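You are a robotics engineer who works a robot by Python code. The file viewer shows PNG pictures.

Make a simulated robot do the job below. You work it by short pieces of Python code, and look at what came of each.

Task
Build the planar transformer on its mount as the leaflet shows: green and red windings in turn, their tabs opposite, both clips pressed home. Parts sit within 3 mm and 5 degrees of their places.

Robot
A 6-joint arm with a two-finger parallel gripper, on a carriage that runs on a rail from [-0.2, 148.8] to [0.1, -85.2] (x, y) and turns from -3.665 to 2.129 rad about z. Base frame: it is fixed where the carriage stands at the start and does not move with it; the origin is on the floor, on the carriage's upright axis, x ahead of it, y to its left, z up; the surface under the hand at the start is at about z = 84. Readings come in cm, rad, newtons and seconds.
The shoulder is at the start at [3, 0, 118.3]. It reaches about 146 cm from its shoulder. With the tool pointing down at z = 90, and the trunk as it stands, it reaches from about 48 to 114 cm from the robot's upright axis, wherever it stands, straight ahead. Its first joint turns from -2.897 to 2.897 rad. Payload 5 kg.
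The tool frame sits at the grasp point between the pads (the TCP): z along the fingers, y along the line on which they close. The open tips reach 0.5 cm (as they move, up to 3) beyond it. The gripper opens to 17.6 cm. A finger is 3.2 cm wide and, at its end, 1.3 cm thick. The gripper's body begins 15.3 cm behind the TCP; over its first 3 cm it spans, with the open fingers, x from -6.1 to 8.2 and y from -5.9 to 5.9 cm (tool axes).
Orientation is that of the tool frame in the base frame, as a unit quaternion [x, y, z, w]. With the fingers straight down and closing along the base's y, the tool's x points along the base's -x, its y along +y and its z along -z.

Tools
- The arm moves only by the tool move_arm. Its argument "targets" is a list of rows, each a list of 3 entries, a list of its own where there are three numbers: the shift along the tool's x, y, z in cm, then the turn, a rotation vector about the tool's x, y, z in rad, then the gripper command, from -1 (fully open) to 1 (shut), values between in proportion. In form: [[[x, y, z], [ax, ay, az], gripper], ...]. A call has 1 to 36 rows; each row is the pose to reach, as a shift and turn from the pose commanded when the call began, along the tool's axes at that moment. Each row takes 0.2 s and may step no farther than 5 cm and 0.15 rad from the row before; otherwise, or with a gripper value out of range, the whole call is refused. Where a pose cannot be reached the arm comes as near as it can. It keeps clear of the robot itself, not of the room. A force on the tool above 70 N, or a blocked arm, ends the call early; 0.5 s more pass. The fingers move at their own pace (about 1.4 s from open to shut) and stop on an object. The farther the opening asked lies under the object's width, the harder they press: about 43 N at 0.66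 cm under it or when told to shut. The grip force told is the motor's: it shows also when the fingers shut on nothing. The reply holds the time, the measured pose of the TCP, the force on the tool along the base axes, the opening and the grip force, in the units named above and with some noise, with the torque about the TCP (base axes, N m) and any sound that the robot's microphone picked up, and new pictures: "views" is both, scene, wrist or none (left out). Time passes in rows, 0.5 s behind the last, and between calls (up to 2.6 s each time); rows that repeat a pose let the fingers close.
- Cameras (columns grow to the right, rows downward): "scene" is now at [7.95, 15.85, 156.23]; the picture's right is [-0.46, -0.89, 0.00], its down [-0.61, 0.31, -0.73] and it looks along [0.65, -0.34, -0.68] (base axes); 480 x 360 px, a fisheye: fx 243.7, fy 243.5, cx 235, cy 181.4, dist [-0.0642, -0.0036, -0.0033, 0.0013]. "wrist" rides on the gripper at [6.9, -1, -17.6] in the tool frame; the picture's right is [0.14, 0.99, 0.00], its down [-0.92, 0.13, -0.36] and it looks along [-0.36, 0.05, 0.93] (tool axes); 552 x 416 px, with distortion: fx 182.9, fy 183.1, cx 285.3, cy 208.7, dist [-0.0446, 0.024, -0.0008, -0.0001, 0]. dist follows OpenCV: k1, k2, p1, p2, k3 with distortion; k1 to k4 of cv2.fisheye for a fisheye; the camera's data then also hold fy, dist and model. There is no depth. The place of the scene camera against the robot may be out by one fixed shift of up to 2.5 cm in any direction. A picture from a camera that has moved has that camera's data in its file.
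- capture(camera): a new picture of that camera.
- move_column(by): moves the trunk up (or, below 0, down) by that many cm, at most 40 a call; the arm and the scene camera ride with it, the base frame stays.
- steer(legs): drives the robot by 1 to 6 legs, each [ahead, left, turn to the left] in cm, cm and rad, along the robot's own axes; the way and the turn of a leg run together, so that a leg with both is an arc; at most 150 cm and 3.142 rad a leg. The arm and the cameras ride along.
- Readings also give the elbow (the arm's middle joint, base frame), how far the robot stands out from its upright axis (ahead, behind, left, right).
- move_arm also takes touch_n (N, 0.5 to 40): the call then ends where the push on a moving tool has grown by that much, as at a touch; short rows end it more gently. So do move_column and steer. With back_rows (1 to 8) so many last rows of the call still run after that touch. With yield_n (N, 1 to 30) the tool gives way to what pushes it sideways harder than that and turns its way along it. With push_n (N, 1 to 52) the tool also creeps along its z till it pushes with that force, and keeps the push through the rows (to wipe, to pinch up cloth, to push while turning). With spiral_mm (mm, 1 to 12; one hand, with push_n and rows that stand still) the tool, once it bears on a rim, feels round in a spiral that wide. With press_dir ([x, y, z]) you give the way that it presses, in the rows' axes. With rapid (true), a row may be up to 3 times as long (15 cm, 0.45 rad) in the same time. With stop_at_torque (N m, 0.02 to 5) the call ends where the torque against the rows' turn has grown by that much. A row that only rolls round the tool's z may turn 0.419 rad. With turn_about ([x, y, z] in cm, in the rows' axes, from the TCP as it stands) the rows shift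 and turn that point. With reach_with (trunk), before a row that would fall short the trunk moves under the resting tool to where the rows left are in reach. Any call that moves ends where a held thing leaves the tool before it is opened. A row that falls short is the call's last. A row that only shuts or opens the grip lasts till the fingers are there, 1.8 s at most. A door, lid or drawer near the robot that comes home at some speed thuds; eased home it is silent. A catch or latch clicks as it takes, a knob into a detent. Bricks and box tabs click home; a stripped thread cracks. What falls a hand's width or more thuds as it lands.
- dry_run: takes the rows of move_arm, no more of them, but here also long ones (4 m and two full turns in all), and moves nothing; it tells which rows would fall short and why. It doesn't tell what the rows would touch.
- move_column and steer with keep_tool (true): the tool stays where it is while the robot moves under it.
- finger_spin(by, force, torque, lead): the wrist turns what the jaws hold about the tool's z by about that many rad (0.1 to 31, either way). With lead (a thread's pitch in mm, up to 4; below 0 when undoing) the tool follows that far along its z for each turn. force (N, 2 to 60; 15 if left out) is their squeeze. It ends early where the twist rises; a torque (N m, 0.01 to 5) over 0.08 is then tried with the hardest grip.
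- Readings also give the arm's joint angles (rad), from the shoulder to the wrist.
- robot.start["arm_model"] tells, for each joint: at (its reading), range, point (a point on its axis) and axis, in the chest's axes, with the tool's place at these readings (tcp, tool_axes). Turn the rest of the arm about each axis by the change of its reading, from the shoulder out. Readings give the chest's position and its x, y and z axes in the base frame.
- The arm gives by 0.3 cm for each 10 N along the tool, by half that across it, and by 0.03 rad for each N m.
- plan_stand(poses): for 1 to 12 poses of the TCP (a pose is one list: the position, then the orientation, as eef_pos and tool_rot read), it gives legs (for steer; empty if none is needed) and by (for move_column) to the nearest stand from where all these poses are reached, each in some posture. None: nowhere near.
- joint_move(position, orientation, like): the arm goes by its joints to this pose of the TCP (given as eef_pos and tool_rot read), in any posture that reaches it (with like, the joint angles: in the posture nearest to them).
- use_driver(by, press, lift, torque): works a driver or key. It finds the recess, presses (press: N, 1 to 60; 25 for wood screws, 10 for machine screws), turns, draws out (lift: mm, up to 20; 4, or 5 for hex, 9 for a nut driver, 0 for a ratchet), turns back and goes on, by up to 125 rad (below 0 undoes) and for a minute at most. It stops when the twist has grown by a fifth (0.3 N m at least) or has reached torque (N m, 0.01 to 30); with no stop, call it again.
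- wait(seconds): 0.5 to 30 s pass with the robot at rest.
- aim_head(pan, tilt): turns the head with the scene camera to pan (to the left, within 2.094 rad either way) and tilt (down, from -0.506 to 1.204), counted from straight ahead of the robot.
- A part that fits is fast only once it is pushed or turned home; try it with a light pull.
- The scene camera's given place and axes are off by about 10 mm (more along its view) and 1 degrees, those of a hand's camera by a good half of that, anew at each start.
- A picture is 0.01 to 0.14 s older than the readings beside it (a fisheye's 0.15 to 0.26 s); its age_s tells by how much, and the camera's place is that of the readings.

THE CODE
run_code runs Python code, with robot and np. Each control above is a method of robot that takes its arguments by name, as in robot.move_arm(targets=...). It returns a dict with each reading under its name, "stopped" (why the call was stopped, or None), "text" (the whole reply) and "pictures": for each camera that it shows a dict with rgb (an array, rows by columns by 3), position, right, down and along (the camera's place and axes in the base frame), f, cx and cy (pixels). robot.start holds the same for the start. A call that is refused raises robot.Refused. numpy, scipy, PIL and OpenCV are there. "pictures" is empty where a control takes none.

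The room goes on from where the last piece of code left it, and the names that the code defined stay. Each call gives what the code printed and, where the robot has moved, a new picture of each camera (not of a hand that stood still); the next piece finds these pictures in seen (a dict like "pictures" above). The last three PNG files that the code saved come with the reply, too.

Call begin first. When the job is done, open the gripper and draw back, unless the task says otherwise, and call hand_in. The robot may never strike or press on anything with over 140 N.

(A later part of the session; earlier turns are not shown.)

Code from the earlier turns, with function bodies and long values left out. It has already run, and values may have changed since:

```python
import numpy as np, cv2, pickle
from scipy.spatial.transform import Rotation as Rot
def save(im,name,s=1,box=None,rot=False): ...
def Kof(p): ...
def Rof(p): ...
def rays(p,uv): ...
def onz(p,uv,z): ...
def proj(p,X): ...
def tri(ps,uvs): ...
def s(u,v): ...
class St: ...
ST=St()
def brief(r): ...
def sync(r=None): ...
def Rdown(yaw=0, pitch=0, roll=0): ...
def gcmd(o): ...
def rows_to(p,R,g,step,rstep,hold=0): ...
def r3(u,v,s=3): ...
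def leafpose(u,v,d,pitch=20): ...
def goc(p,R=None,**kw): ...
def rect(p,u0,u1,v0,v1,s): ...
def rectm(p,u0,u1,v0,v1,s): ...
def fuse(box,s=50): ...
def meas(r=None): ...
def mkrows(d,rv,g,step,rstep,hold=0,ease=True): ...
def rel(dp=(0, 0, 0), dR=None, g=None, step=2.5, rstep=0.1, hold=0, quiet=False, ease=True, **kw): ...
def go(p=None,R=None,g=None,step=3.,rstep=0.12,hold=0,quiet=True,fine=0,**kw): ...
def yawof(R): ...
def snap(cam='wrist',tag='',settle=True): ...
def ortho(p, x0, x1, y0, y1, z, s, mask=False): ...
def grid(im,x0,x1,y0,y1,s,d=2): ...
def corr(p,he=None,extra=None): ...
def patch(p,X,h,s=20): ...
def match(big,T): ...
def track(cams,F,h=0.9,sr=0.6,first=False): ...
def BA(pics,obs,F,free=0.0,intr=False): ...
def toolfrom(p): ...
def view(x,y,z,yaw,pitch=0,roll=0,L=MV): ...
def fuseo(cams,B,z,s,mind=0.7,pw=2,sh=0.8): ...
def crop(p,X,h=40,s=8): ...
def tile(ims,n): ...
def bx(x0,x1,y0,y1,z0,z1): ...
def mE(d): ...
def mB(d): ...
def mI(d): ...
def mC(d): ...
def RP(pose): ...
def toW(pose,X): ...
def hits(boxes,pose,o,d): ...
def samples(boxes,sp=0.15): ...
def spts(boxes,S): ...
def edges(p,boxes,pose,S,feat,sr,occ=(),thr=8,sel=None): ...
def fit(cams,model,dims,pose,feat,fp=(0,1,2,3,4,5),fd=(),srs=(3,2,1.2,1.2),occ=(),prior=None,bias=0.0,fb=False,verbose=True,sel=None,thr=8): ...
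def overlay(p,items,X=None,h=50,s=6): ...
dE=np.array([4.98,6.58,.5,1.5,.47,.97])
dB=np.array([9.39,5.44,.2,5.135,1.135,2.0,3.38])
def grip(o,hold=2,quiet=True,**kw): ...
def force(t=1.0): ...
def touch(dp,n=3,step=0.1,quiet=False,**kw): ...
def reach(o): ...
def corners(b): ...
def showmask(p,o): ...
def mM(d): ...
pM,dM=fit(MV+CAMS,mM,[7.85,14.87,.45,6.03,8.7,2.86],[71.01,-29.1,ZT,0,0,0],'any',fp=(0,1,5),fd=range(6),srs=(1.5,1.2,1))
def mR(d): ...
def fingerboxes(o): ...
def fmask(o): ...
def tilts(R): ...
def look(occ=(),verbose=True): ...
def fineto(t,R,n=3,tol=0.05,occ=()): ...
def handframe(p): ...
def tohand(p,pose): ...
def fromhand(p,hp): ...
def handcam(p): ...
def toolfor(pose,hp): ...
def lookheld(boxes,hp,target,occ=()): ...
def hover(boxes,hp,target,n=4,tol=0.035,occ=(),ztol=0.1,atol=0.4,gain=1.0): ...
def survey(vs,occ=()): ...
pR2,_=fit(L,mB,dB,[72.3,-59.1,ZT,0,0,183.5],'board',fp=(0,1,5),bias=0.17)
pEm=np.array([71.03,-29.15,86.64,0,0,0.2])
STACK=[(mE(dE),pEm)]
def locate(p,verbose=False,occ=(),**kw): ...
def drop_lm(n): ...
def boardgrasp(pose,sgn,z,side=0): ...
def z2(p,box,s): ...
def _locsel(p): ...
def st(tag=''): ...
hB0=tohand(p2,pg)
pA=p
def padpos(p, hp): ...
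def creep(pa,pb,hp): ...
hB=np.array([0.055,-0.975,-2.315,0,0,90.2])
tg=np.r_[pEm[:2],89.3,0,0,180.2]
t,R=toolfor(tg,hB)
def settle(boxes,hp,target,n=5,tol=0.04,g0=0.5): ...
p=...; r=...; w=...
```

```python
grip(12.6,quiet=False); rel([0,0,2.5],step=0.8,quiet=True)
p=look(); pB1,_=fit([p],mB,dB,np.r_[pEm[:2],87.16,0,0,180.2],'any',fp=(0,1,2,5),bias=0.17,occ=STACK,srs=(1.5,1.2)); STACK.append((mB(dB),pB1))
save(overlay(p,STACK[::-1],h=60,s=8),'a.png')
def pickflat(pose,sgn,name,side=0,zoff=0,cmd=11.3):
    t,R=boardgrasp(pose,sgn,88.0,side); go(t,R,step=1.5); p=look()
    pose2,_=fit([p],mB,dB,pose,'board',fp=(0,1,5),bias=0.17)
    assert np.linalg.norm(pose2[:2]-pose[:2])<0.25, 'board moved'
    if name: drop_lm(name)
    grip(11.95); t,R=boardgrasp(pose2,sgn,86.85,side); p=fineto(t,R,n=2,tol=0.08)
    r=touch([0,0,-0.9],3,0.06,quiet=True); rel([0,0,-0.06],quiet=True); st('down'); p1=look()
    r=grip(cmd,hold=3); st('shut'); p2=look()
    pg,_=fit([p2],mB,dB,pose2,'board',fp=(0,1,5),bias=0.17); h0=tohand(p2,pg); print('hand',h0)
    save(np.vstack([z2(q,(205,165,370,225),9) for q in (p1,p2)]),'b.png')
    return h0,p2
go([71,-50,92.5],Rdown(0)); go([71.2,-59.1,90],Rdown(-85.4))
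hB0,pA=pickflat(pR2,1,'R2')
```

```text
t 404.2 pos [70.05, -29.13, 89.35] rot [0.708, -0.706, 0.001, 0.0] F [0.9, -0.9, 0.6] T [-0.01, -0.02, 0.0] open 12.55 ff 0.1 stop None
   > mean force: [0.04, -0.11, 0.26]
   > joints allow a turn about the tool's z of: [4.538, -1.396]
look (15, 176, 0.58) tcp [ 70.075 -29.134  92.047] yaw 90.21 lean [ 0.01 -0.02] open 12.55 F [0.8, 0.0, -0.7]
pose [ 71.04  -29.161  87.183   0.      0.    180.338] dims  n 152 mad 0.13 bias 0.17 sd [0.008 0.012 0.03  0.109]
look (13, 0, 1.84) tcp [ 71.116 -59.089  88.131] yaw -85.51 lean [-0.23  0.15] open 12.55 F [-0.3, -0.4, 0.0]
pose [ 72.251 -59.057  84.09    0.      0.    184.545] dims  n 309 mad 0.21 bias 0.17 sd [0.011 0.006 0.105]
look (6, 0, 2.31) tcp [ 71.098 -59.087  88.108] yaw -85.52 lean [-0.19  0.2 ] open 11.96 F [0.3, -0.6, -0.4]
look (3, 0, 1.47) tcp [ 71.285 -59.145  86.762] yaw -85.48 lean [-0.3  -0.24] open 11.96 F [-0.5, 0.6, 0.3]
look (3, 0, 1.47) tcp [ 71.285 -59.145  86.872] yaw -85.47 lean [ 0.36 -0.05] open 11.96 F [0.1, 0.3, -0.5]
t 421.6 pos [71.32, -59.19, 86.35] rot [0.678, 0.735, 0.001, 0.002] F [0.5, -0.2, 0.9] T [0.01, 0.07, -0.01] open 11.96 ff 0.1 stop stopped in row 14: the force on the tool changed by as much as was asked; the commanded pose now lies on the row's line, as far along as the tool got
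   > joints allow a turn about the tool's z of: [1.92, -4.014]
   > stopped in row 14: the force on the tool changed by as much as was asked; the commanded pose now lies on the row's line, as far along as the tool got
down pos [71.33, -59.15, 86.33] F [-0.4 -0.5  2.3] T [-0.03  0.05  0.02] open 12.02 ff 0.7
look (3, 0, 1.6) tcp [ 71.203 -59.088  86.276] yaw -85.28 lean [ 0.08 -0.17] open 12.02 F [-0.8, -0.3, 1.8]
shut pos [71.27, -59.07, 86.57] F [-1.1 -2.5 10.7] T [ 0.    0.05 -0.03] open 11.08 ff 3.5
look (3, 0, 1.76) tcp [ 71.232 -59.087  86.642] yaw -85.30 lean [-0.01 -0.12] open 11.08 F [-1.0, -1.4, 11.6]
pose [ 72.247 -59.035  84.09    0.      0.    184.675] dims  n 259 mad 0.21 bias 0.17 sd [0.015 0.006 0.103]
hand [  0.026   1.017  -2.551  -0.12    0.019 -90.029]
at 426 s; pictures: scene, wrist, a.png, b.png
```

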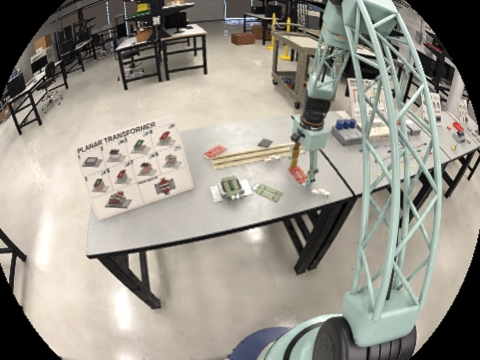

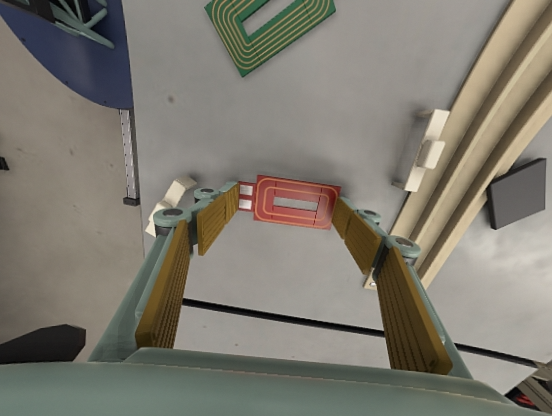

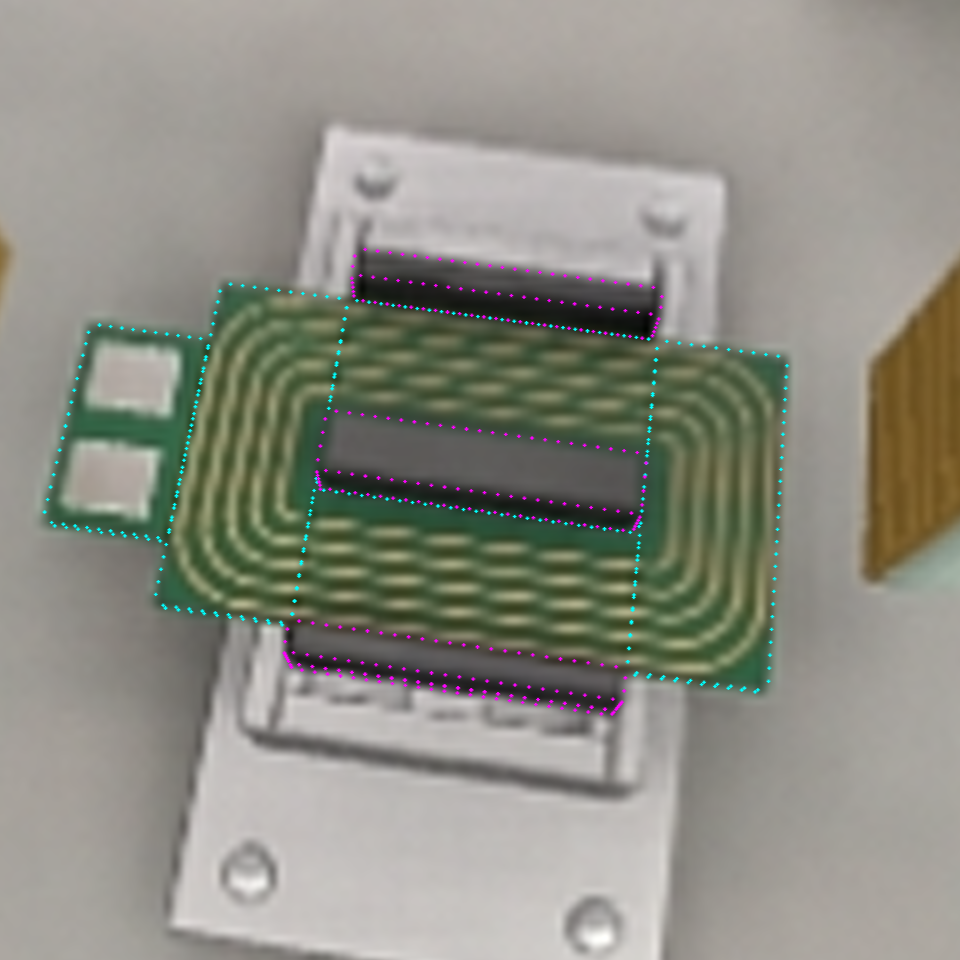

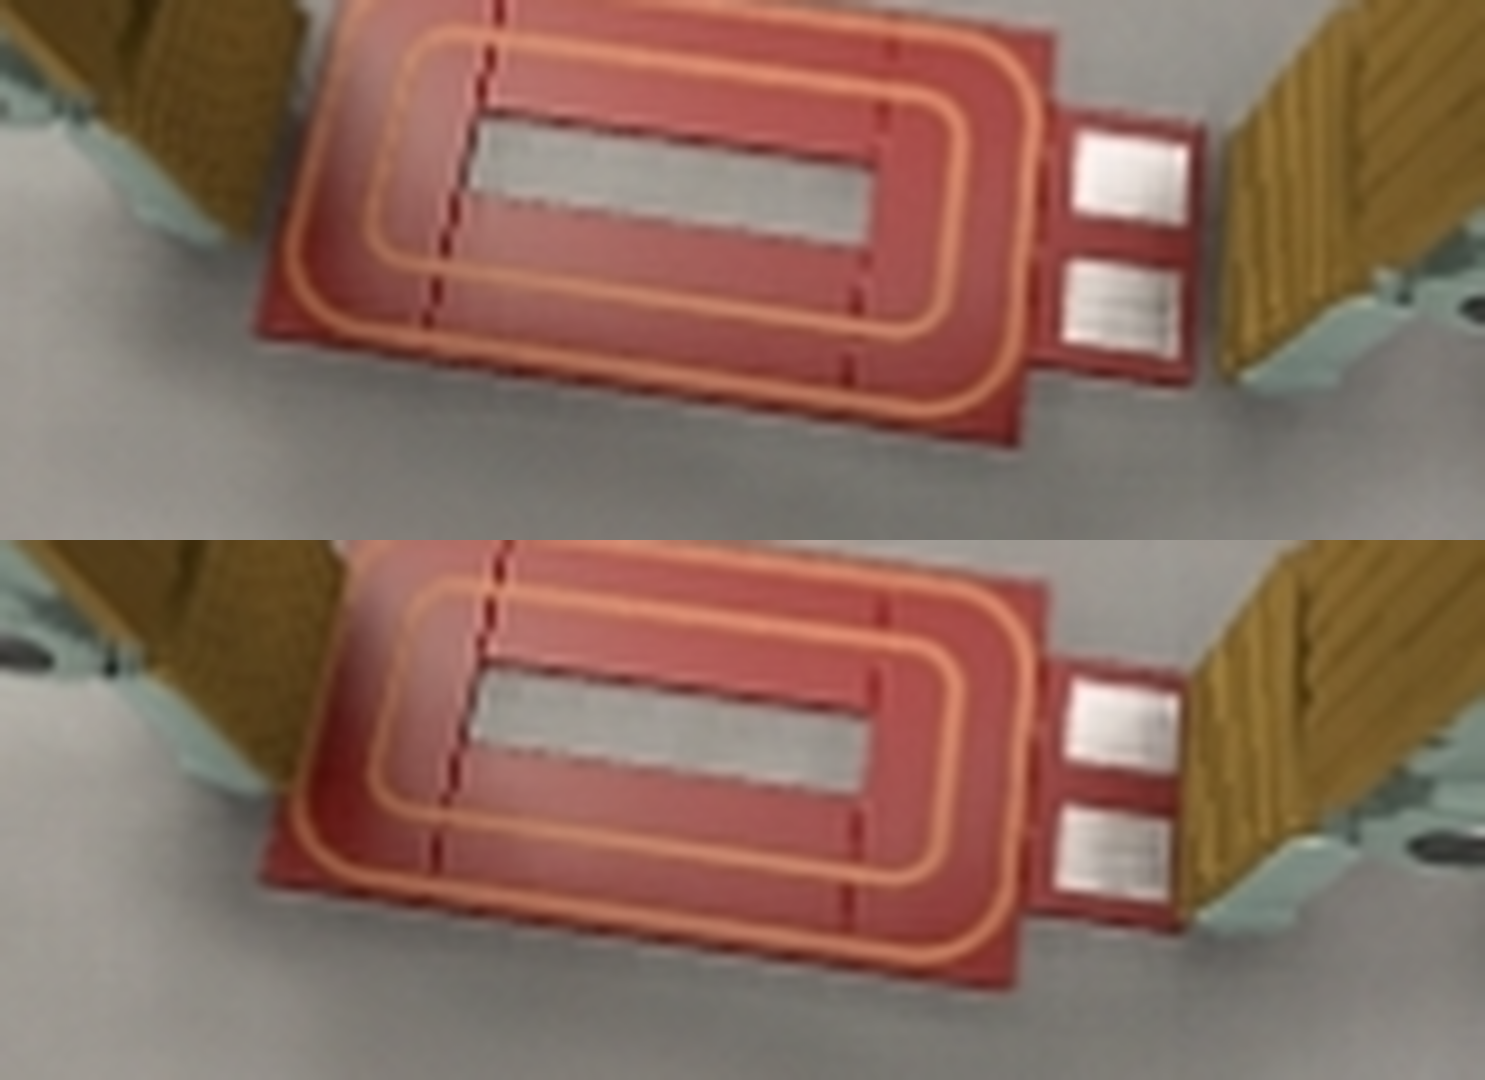

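```python
r=rel([0,0,1.0],step=0.2); 
if r['stopped']: rel([0,0,0.6],quiet=True)
st('up')
for a,b in [(11.95,11.3)]*4+[(11.7,11.3)]*3+[(12.4,11.3)]*2+[(11.7,11.35),(11.7,11.25),(11.7,11.2)]:
    r1=grip(a); r2=grip(b,hold=3); print(a,b,r1['opening'],r2['opening'],r2['finger_force'],round(r2['time']-r1['time'],2))
```

```text
t 427.8 pos [71.2, -59.14, 86.91] rot [0.677, 0.736, 0.0, -0.001] F [0.1, 1.3, 0.2] T [-0.06, -0.01, 0.01] open 11.25 ff 0.6 stop stopped in row 6: the held thing left the tool; the commanded pose is now the measured one
   > joints allow a turn about the tool's z of: [1.92, -4.014]
   > stopped in row 6: the held thing left the tool; the commanded pose is now the measured one
up pos [71.34, -59.17, 87.42] F [-1.   0.   0.8] T [0.   0.03 0.01] open 11.25 ff 0.1
11.95 11.3 12.0 11.27 0.1 1.2
11.95 11.3 12.0 11.27 0.1 1.2
11.95 11.3 11.99 11.28 0.0 1.4
11.95 11.3 12.03 11.32 0.1 1.4
11.7 11.3 11.73 11.3 0.2 1.2
11.7 11.3 11.71 11.31 0.0 1.4
11.7 11.3 11.71 11.32 0.0 1.2
12.4 11.3 12.38 11.3 0.1 1.4
12.4 11.3 12.41 11.35 0.0 1.2
11.7 11.35 11.72 11.33 0.1 1.0
11.7 11.25 11.74 11.2 0.0 1.2
11.7 11.2 11.71 11.21 0.1 1.2
at 456 s; pictures: scene, wrist
```

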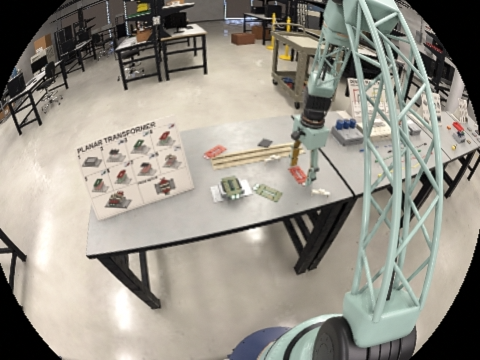

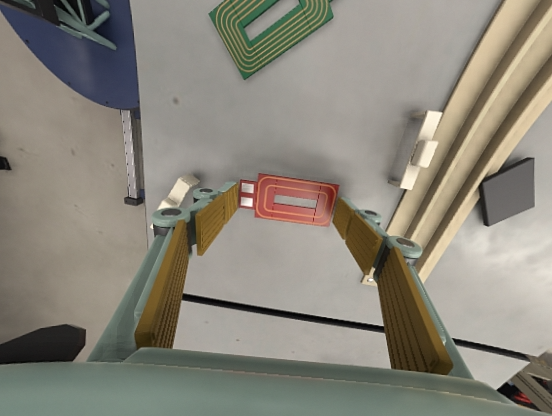

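```python
def pinch(pose2,sgn,side=0,cmd=11.3,pre=0.4,o0=11.75):
    grip(o0); t,R=boardgrasp(pose2,sgn,86.85,side); p=fineto(t,R,n=2,tol=0.08)
    r=touch([0,0,-0.9],3,0.06,quiet=True); rel([0,0,-pre],step=0.1,quiet=True); st('down'); p1=look()
    r=grip(cmd,hold=3); st('shut'); p2=look()
    rel([0,0,pre-0.05],step=0.04,quiet=True); st('eased'); p3=look()
    pg,_=fit([p3],mB,dB,pose2,'board',fp=(0,1,5),bias=0.17); h0=tohand(p3,pg); print('hand',h0)
    save(np.vstack([z2(q,(205,165,370,225),8) for q in (p1,p2,p3)]),'b.png')
    return h0,p3
p=look(); pR2,_=fit([p],mB,dB,pR2,'board',fp=(0,1,5),bias=0.17)
hB0,pA=pinch(pR2,1)
```

```text
look (3, 0, 1.3) tcp [ 71.221 -59.099  87.434] yaw -85.29 lean [ 0.07 -0.03] open 11.21 F [-0.9, -0.5, 0.1]
pose [ 72.264 -59.025  84.09    0.      0.    184.598] dims  n 283 mad 0.19 bias 0.17 sd [0.011 0.006 0.106]
look (3, 0, 1.35) tcp [ 71.22  -59.098  87.436] yaw -85.29 lean [ 0.07 -0.03] open 11.72 F [0.7, -0.3, -0.2]
look (3, 0, 1.48) tcp [ 71.23  -59.106  86.948] yaw -85.28 lean [-0.01  0.02] open 11.72 F [0.0, 0.1, 0.9]
look (3, 0, 1.37) tcp [ 71.302 -59.026  86.797] yaw -85.29 lean [ 0.04 -0.01] open 11.72 F [-0.3, 0.6, 0.0]
t 462.6 pos [71.45, -59.27, 86.37] rot [0.677, 0.736, 0.0, -0.001] F [1.6, 0.2, 0.1] T [0.0, 0.0, -0.01] open 11.72 ff 0.0 stop stopped in row 10: the force on the tool changed by as much as was asked; the commanded pose now lies on the row's line, as far along as the tool got
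   > joints allow a turn about the tool's z of: [1.92, -4.014]
   > stopped in row 10: the force on the tool changed by as much as was asked; the commanded pose now lies on the row's line, as far along as the tool got
down pos [71.47, -59.27, 86.34] F [-1.3  0.3 10.9] T [0.03 0.04 0.  ] open 11.78 ff 1.6
look (3, 0, 1.63) tcp [ 71.398 -59.111  86.305] yaw -85.29 lean [ 0.03 -0.02] open 11.78 F [-0.2, 0.8, 9.6]
shut pos [71.41, -59.29, 86.42] F [-1.5  0.4  3.4] T [ 0.02 -0.15  0.04] open 11.35 ff 0.4
look (3, 0, 1.67) tcp [ 71.4   -59.152  86.487] yaw -85.31 lean [ 0.09 -0.03] open 11.35 F [-1.5, -0.1, 3.7]
eased pos [71.46, -59.18, 86.68] F [-0.1  0.4  0.3] T [0.   0.01 0.02] open 11.29 ff 0.1
look (3, 0, 1.64) tcp [ 71.393 -59.131  86.667] yaw -85.36 lean [-0.15 -0.03] open 11.29 F [0.0, -0.4, -0.3]
pose [ 72.404 -59.071  84.09    0.      0.    184.628] dims  n 212 mad 0.20 bias 0.17 sd [0.075 0.008 0.112]
hand [  0.021   1.019  -2.574  -0.014   0.151 -90.01 ]
at 473 s; pictures: scene, wrist, b.png
```

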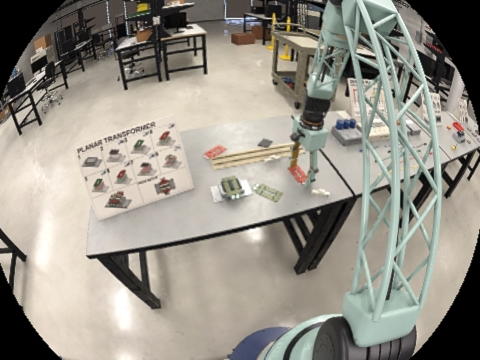

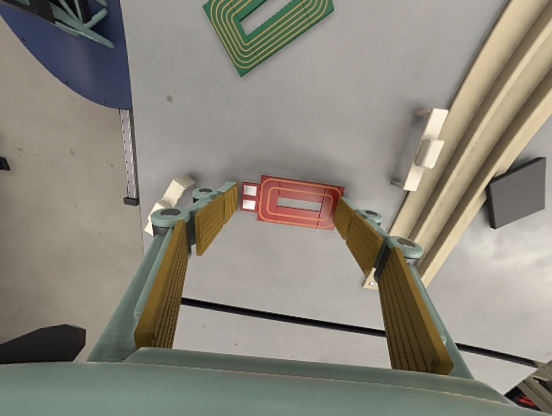

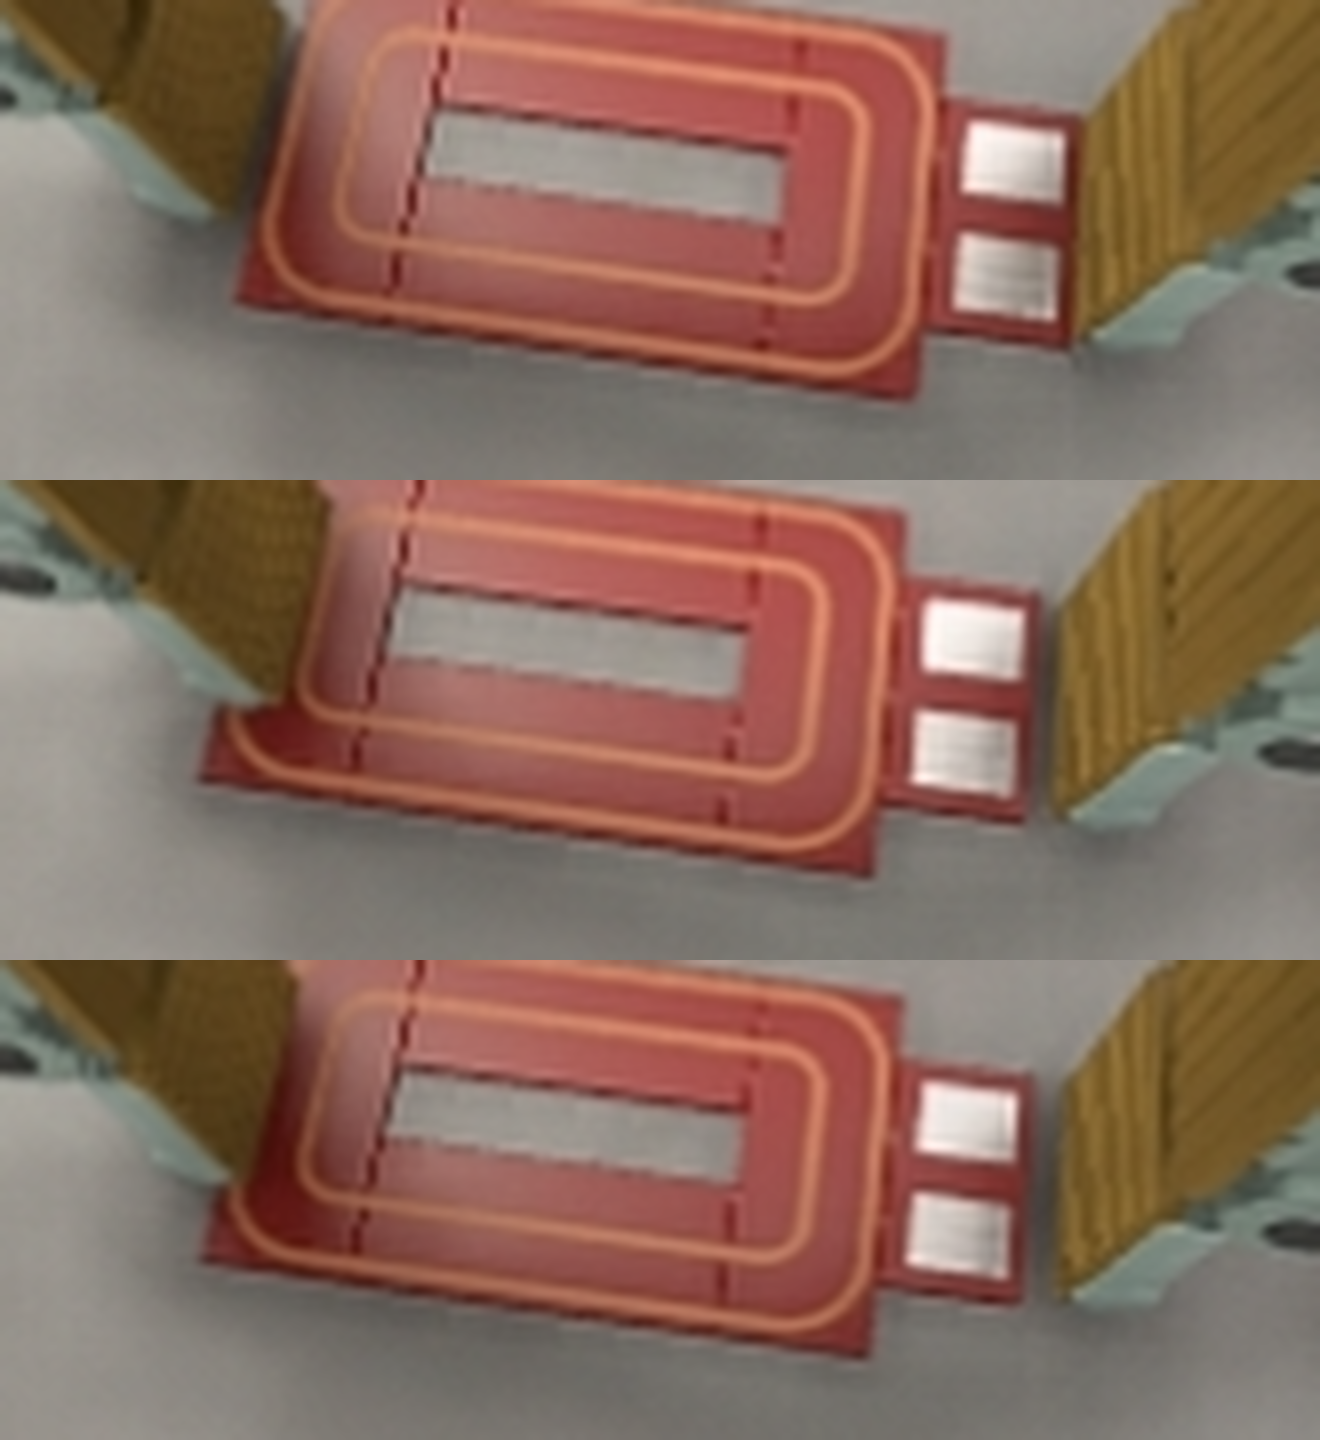

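```python
def refit(pose,srs=(5,3,2,1.2,1.2)):
    p=look(); return fit([p],mB,dB,pose,'board',fp=(0,1,5),bias=0.17,srs=srs)[0]
def fine2(t,R,n=4,tol=0.06):
    for i in range(n+1):
        p=look(verbose=False); t0,R0=toolfrom(p); d=np.array(t)-t0; rv=(R*R0.inv()).as_rotvec()
        if i==n or (np.abs(d[:2]).max()<tol and abs(d[2])<0.12 and np.abs(rv).max()<0.006): break
        g=1 if abs(d).max()>0.2 else 0.5
        rel(d*g,Rot.from_rotvec(rv*g),quiet=True,hold=1)
    print('fine',i,'off',-d,'rot',np.degrees(-rv).round(2)); return p
def pinch(pose2,sgn,side=0,cmd=11.32,pre=0.0,o0=11.75):
    grip(o0); t,R=boardgrasp(pose2,sgn,86.75,side); p=fine2(t,R)
    r=touch([0,0,-0.7],2.5,0.05,quiet=True)
    if pre: rel([0,0,-pre],step=0.1,quiet=True)
    st('down'); p1=look()
    r=grip(cmd,hold=3); st('shut'); p2=look()
    pg,_=fit([p2],mB,dB,pose2,'board',fp=(0,1,5),bias=0.17); h0=tohand(p2,pg); print('hand',h0)
    save(np.vstack([z2(q,(205,165,370,225),8) for q in (p1,p2)]),'b.png')
    return h0,p2
rel([0,0,0.9],quiet=True); grip(12.6)
pR2=refit(pR2+[0.55,0,0,0,0,0]); pR2=refit(pR2)
hB0,pA=pinch(pR2,1)
```

```text
look (5, 0, 1.31) tcp [ 71.347 -59.104  87.67 ] yaw -85.40 lean [-0.18 -0.25] open 12.6 F [0.9, -0.2, 0.0]
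pose [ 72.848 -59.036  84.09    0.      0.    184.619] dims  n 308 mad 0.22 bias 0.17 sd [0.011 0.006 0.106]
look (5, 0, 1.39) tcp [ 71.35  -59.105  87.665] yaw -85.40 lean [-0.18 -0.24] open 12.6 F [0.0, -0.2, 0.3]
pose [ 72.847 -59.036  84.09    0.      0.    184.597] dims  n 308 mad 0.22 bias 0.17 sd [0.011 0.006 0.104]
fine 1 off [ 0.049 -0.042 -0.025] rot [0.34 0.02 0.07]
t 481.9 pos [71.96, -59.16, 86.33] rot [0.678, 0.735, 0.002, -0.002] F [0.0, 0.5, 0.7] T [-0.02, 0.01, -0.03] open 11.8 ff 0.1 stop stopped in row 10: the force on the tool changed by as much as was asked; the commanded pose now lies on the row's line, as far along as the tool got
   > joints allow a turn about the tool's z of: [1.92, -4.014]
   > stopped in row 10: the force on the tool changed by as much as was asked; the commanded pose now lies on the row's line, as far along as the tool got
down pos [71.96, -59.16, 86.33] F [-0.1 -0.2  0.9] T [ 0.01  0.01 -0.01] open 11.8 ff 0.0
look (3, 0, 1.94) tcp [ 71.894 -59.165  86.349] yaw -85.35 lean [-0.02  0.27] open 11.8 F [-0.2, 0.1, 0.3]
shut pos [72.03, -59.24, 86.56] F [0.9 0.5 5.4] T [-0.03  0.34 -0.04] open 11.19 ff 4.4
look (3, 0, 2.3) tcp [ 71.915 -59.175  86.537] yaw -85.33 lean [-0.42  0.24] open 11.19 F [0.8, -0.4, 5.7]
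pose [ 72.828 -59.038  84.09    0.      0.    184.495] dims  n 251 mad 0.21 bias 0.17 sd [0.014 0.006 0.105]
hand [ -0.05    0.938  -2.441   0.276   0.397 -90.174]
at 486 s; pictures: scene, wrist, b.png
```

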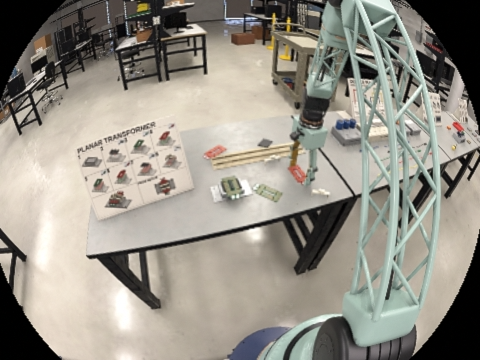

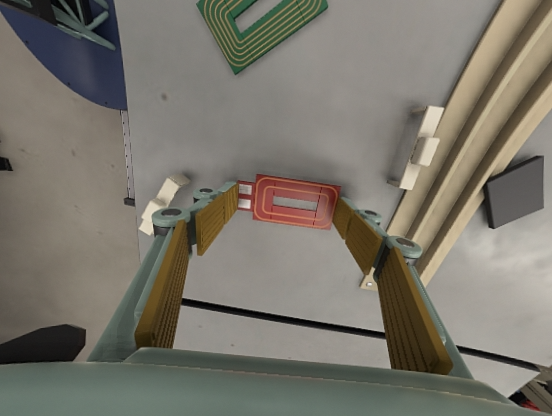

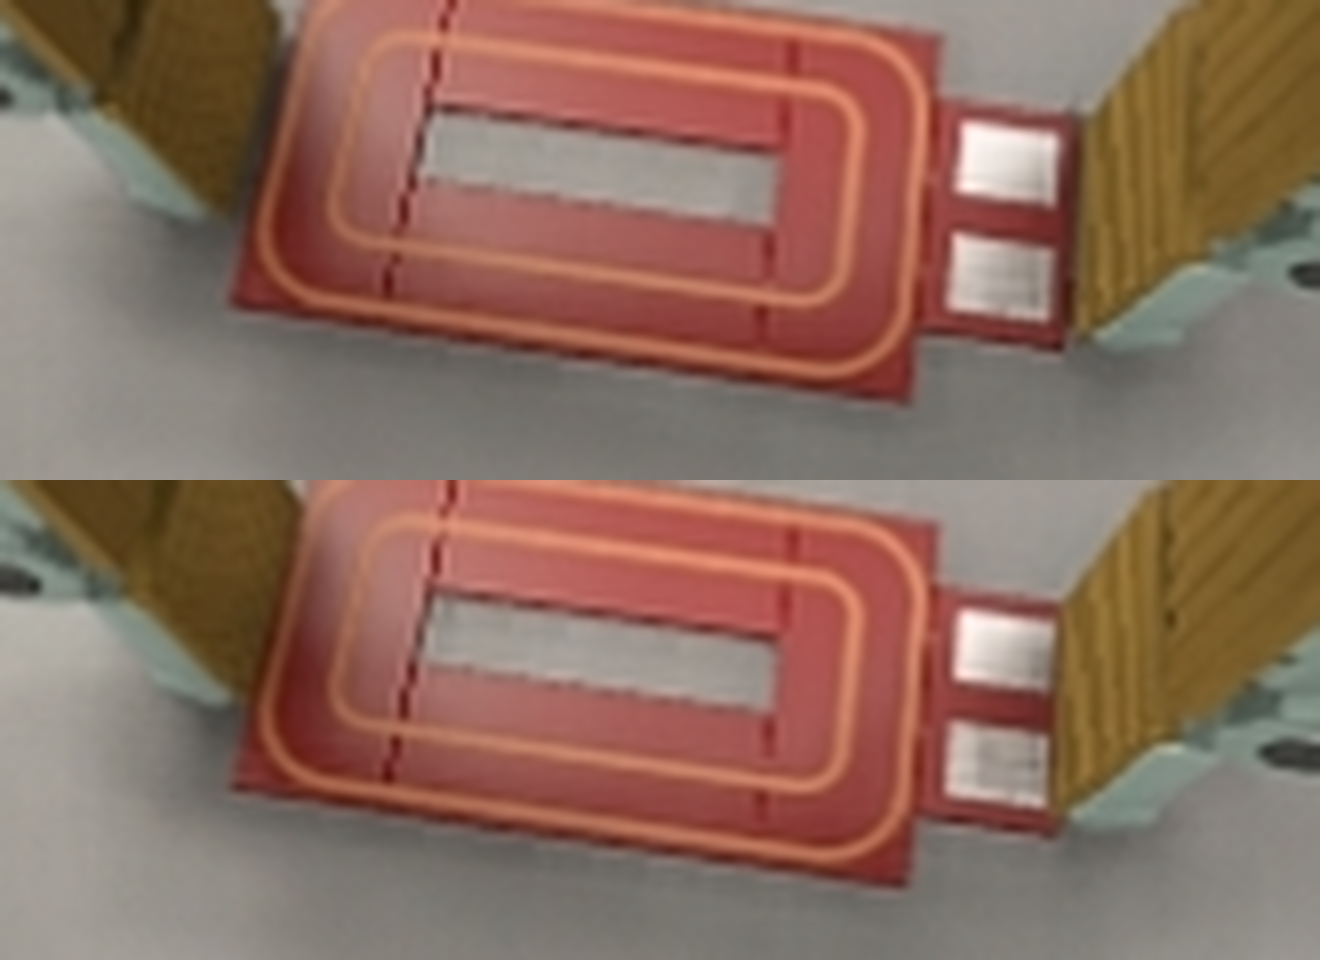

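```python
def reset_up(dz=0.6):
    r=rel([0,0,dz],step=0.3,quiet=True)
    if r['stopped']: rel([0,0,0.4],quiet=True)
    grip(12.4)
def pinchseq(pose2,sgn,side=0,cmds=(11.46,11.42,11.38,11.34,11.30),pre=0.05,o0=11.85):
    grip(o0); t,R=boardgrasp(pose2,sgn,86.75,side); p=fine2(t,R)
    r=touch([0,0,-0.7],2.5,0.05,quiet=True)
    if pre: rel([0,0,-pre],step=0.1,quiet=True)
    st('down'); p1=look()
    for i,c in enumerate(cmds):
        if i: grip(o0)
        r=grip(c,hold=2); ffs=[]
        for k in range(3): f,tq=force(0.5); ffs.append(ST.last['finger_force'])
        o=ST.last['opening']; print(c,'open',o,'ff',ffs,'F',f,'T',tq,'z',ST.last['eef_pos'][2])
        if np.mean(ffs)>1.6 or o<11.33: break
    p2=look(); pg,_=fit([p2],mB,dB,pose2,'board',fp=(0,1,5),bias=0.17); h0=tohand(p2,pg); print('hand',h0)
    save(np.vstack([z2(q,(205,165,370,225),8) for q in (p1,p2)]),'b.png')
    return h0,p2
reset_up(); pR2=refit(pR2)
hB0,pA=pinchseq(pR2,1)
```

```text
t 487.2 pos [72.03, -59.28, 86.94] rot [0.678, 0.735, 0.002, -0.002] F [0.3, 0.7, 1.0] T [0.02, 0.01, -0.01] open 11.6 ff 0.0 stop stopped in row 2: the held thing left the tool; the commanded pose is now the measured one
   > joints allow a turn about the tool's z of: [1.92, -4.014]
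   > stopped in row 2: the held thing left the tool; the commanded pose is now the measured one
look (5, 0, 1.53) tcp [ 71.981 -59.199  87.263] yaw -85.45 lean [-0.13  0.28] open 12.39 F [0.8, -0.1, 0.4]
pose [ 72.848 -59.053  84.09    0.      0.    184.644] dims  n 302 mad 0.22 bias 0.17 sd [0.011 0.006 0.103]
fine 4 off [ 0.067 -0.094  0.049] rot [-0.   -0.12  0.03]
t 497.6 pos [72.0, -59.26, 86.28] rot [0.679, 0.735, 0.0, 0.0] F [-0.1, 0.2, 0.1] T [0.03, 0.01, -0.02] open 11.79 ff 0.0 stop stopped in row 10: the force on the tool changed by as much as was asked; the commanded pose now lies on the row's line, as far along as the tool got
   > joints allow a turn about the tool's z of: [1.92, -4.014]
   > stopped in row 10: the force on the tool changed by as much as was asked; the commanded pose now lies on the row's line, as far along as the tool got
down pos [72.0, -59.26, 86.26] F [0.  0.1 2.6] T [0.05 0.09 0.04] open 11.79 ff 0.4
look (3, 0, 1.74) tcp [ 71.967 -59.157  86.309] yaw -85.36 lean [0.07 0.03] open 11.79 F [0.2, 0.6, 2.2]
11.46 open 11.41 ff [4.2, 4.0, 3.6] F [0.  1.2 4.8] T [-0.01  0.03  0.01] z 86.37
look (3, 0, 1.86) tcp [ 71.95  -59.148  86.41 ] yaw -85.34 lean [-0.02 -0.09] open 11.41 F [0.3, 0.2, 4.7]
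pose [ 72.962 -59.015  84.09    0.      0.    184.667] dims  n 262 mad 0.20 bias 0.17 sd [0.014 0.006 0.103]
hand [ -0.054   1.021  -2.319  -0.09    0.027 -89.991]
at 503 s; pictures: scene, wrist, b.png
```

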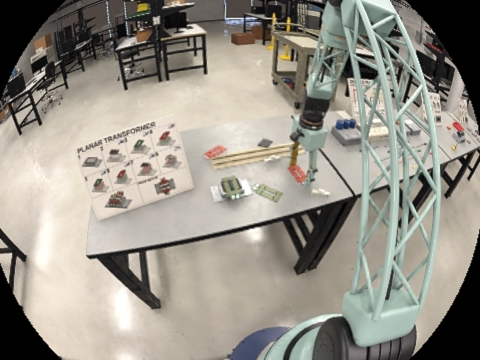

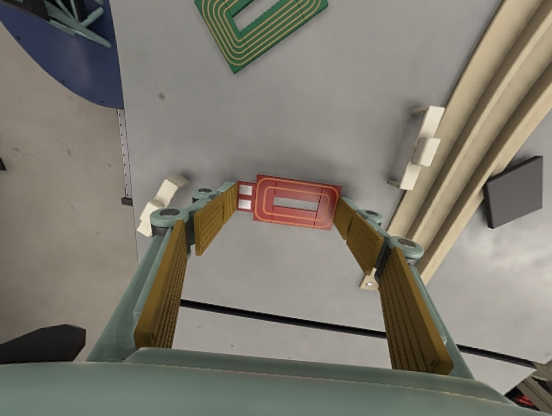

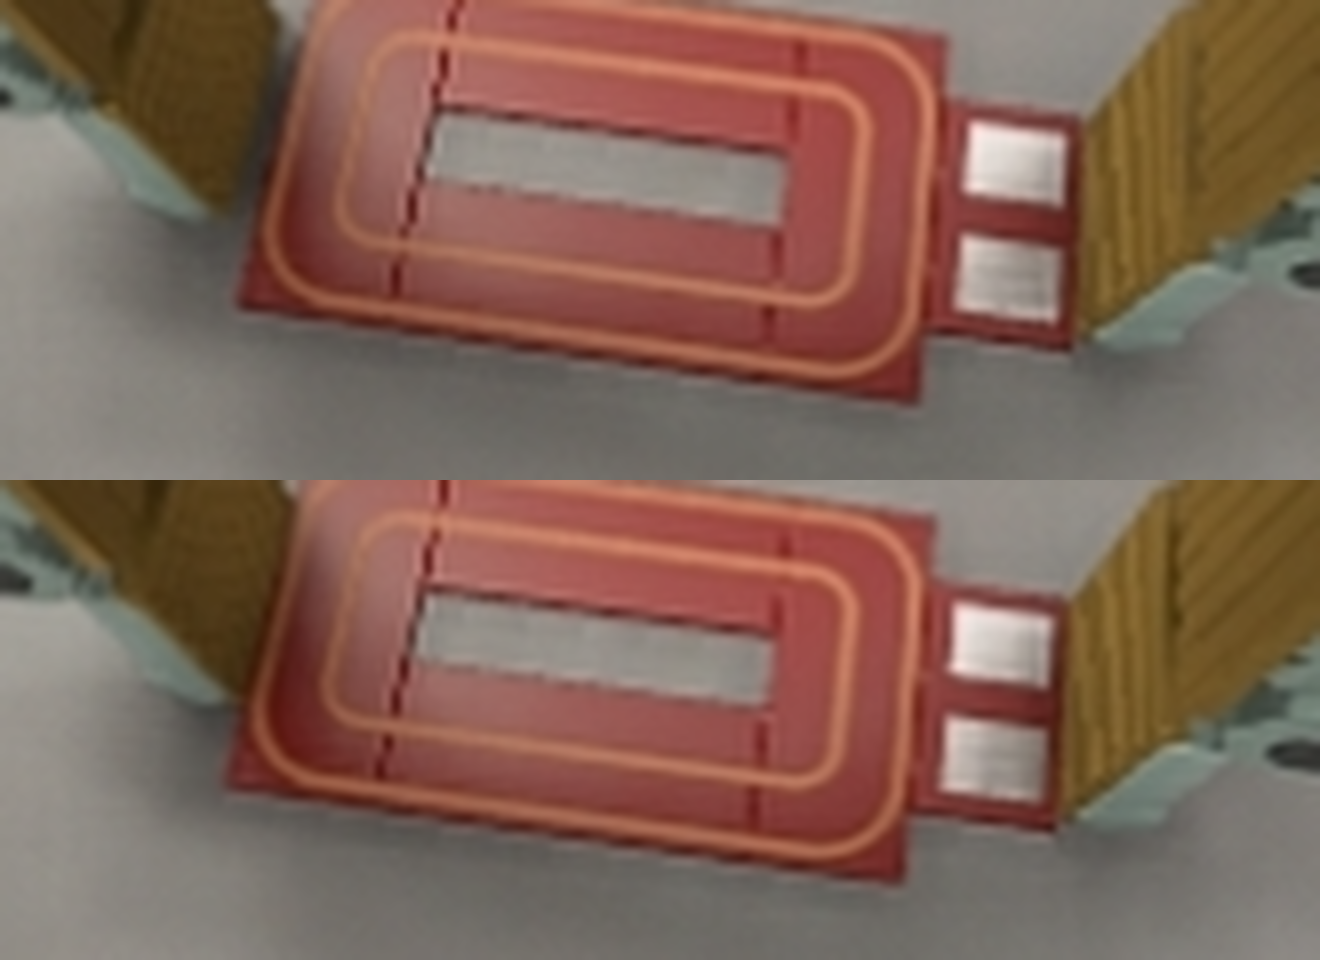

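```python
r=rel([0,0,1.3],step=0.13); st(); p=look(); creep(pA,p,hB0)
save(overlay(handcam(p),[(mB(dB),hB0)],X=[0,0,-2.3],h=75,s=8),'a.png')
```

```text
t 505.9 pos [71.93, -59.31, 87.67] rot [0.678, 0.735, 0.0, 0.0] F [-1.5, -0.1, 0.0] T [0.0, -0.02, 0.0] open 11.41 ff 3.6 stop None
   > joints allow a turn about the tool's z of: [1.92, -4.014]
 pos [71.94, -59.31, 87.66] F [ 0.3  0.5 -0.9] T [-0.03  0.04 -0.02] open 11.41 ff 3.3
look (4, 0, 1.71) tcp [ 71.965 -59.226  87.637] yaw -85.38 lean [-0.11  0.05] open 11.41 F [-0.3, -0.1, 0.0]
creep (dx,dy cm, corr): [array([-0.   ,  0.   ,  0.984]), array([ 0.002, -0.001,  0.992]), array([-0.   ,  0.   ,  0.997])]
at 507 s; pictures: scene, wrist, a.png
```

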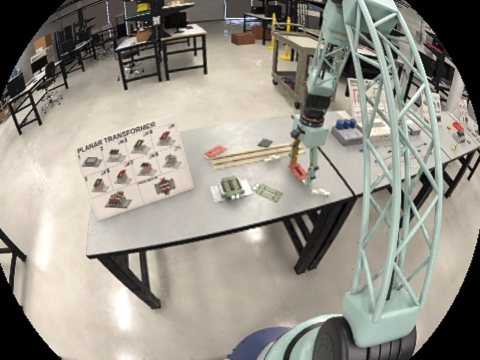

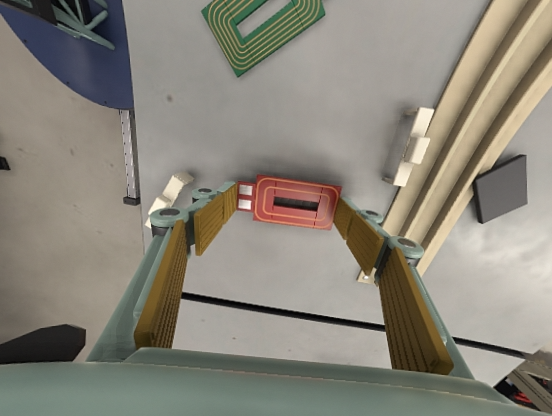

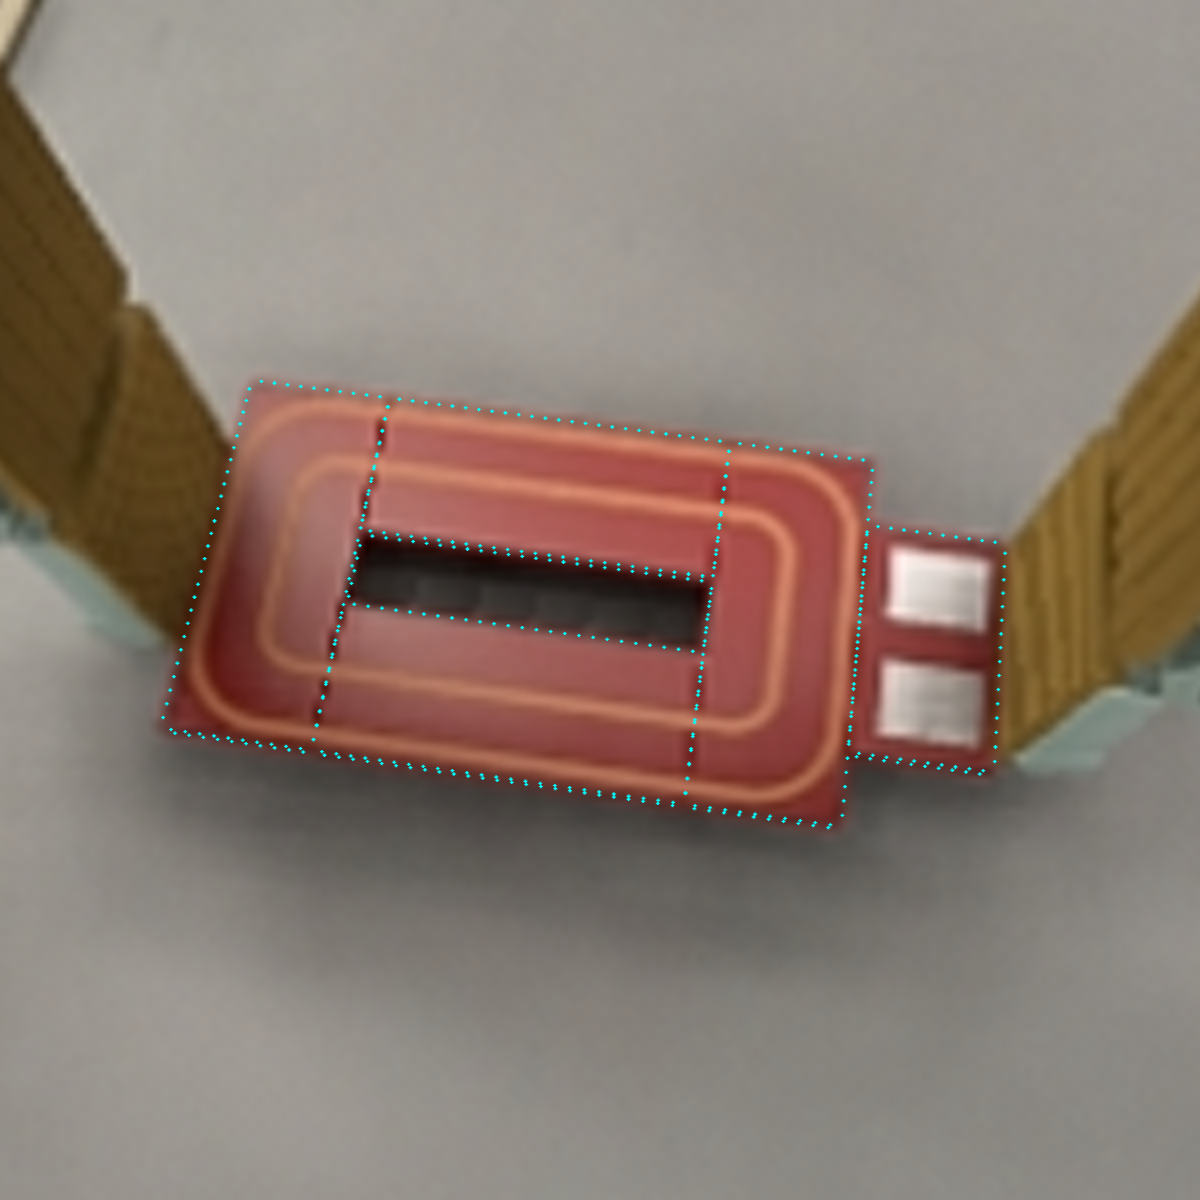

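```python
rel([0,0,0.3],step=0.2,quiet=True); go([70.5,-51.5,88.0],step=1.2)
go(None,Rdown(0),rstep=0.08); go(None,Rdown(90),rstep=0.08); p=look(); creep(pA,p,hB0)
fit([handcam(p)],mB,dB,hB0,'board',fp=(0,1,2,5),bias=0.17)
def bring(hB,yaw):
    tg=np.r_[pEm[:2],89.3,0,0,yaw]; t,R=toolfor(tg,hB); p0,_=meas()
    go([p0[0],p0[1]+2,t[2]],step=1.0); go(t,R,step=1.5)
    p,w,e=lookheld(mB(dB),hB,tg); creep(pA,p,hB0)
    tg[2]=88.42; p,w,e=settle(mB(dB),hB,tg,n=6); creep(pA,p,hB0)
    save(overlay(p,[(mB(dB),w)]+STACK,h=60,s=8),'a.png'); save(crop(p,w[:3],60,10),'b.png')
    return tg,p,w,e
hB=np.r_[hB0[:2],-2.315,0,0,hB0[5]]
tg,p,w,e=bring(hB,0.2)
```

```text
look (7, 97, 0.71) tcp [ 70.494 -51.471  88.092] yaw 90.12 lean [ 0.06 -0.38] open 11.41 F [0.9, -1.6, 0.3]
creep (dx,dy cm, corr): [array([ 0.003, -0.002,  0.84 ]), array([ 0.002, -0.001,  0.971]), array([-0.   , -0.009,  0.85 ])]
pose [ -0.05    1.019  -2.298  -0.09    0.027 -90.06 ] dims  n 202 mad 0.20 bias 0.17 sd [0.014 0.023 0.052 0.105]
held (15, 119, 0.45) z 89.235 err [-0.044  0.116 -0.065  0.314  0.15  -0.061] F [1.3, 0.0, 0.2] T [0.04, 0.03, 0.0] open 11.41
creep (dx,dy cm, corr): [array([ 0.004, -0.003,  0.836]), array([ 0.002, -0.001,  0.973]), array([-0.   , -0.007,  0.873])]
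held (15, 119, 0.47) z 89.237 err [-0.045  0.112  0.817  0.322  0.155 -0.053] F [0.3, -0.7, 0.5] T [0.0, -0.01, -0.03] open 11.41
held (15, 125, 0.53) z 88.505 err [ 0.013 -0.018  0.085 -0.183  0.295 -0.044] F [0.6, 0.7, -0.7] T [-0.01, 0.0, 0.01] open 11.41
creep (dx,dy cm, corr): [array([ 0.003, -0.003,  0.842]), array([ 0.002, -0.   ,  0.974]), array([-0.001, -0.008,  0.878])]
at 528 s; pictures: scene, wrist, a.png, b.png
```

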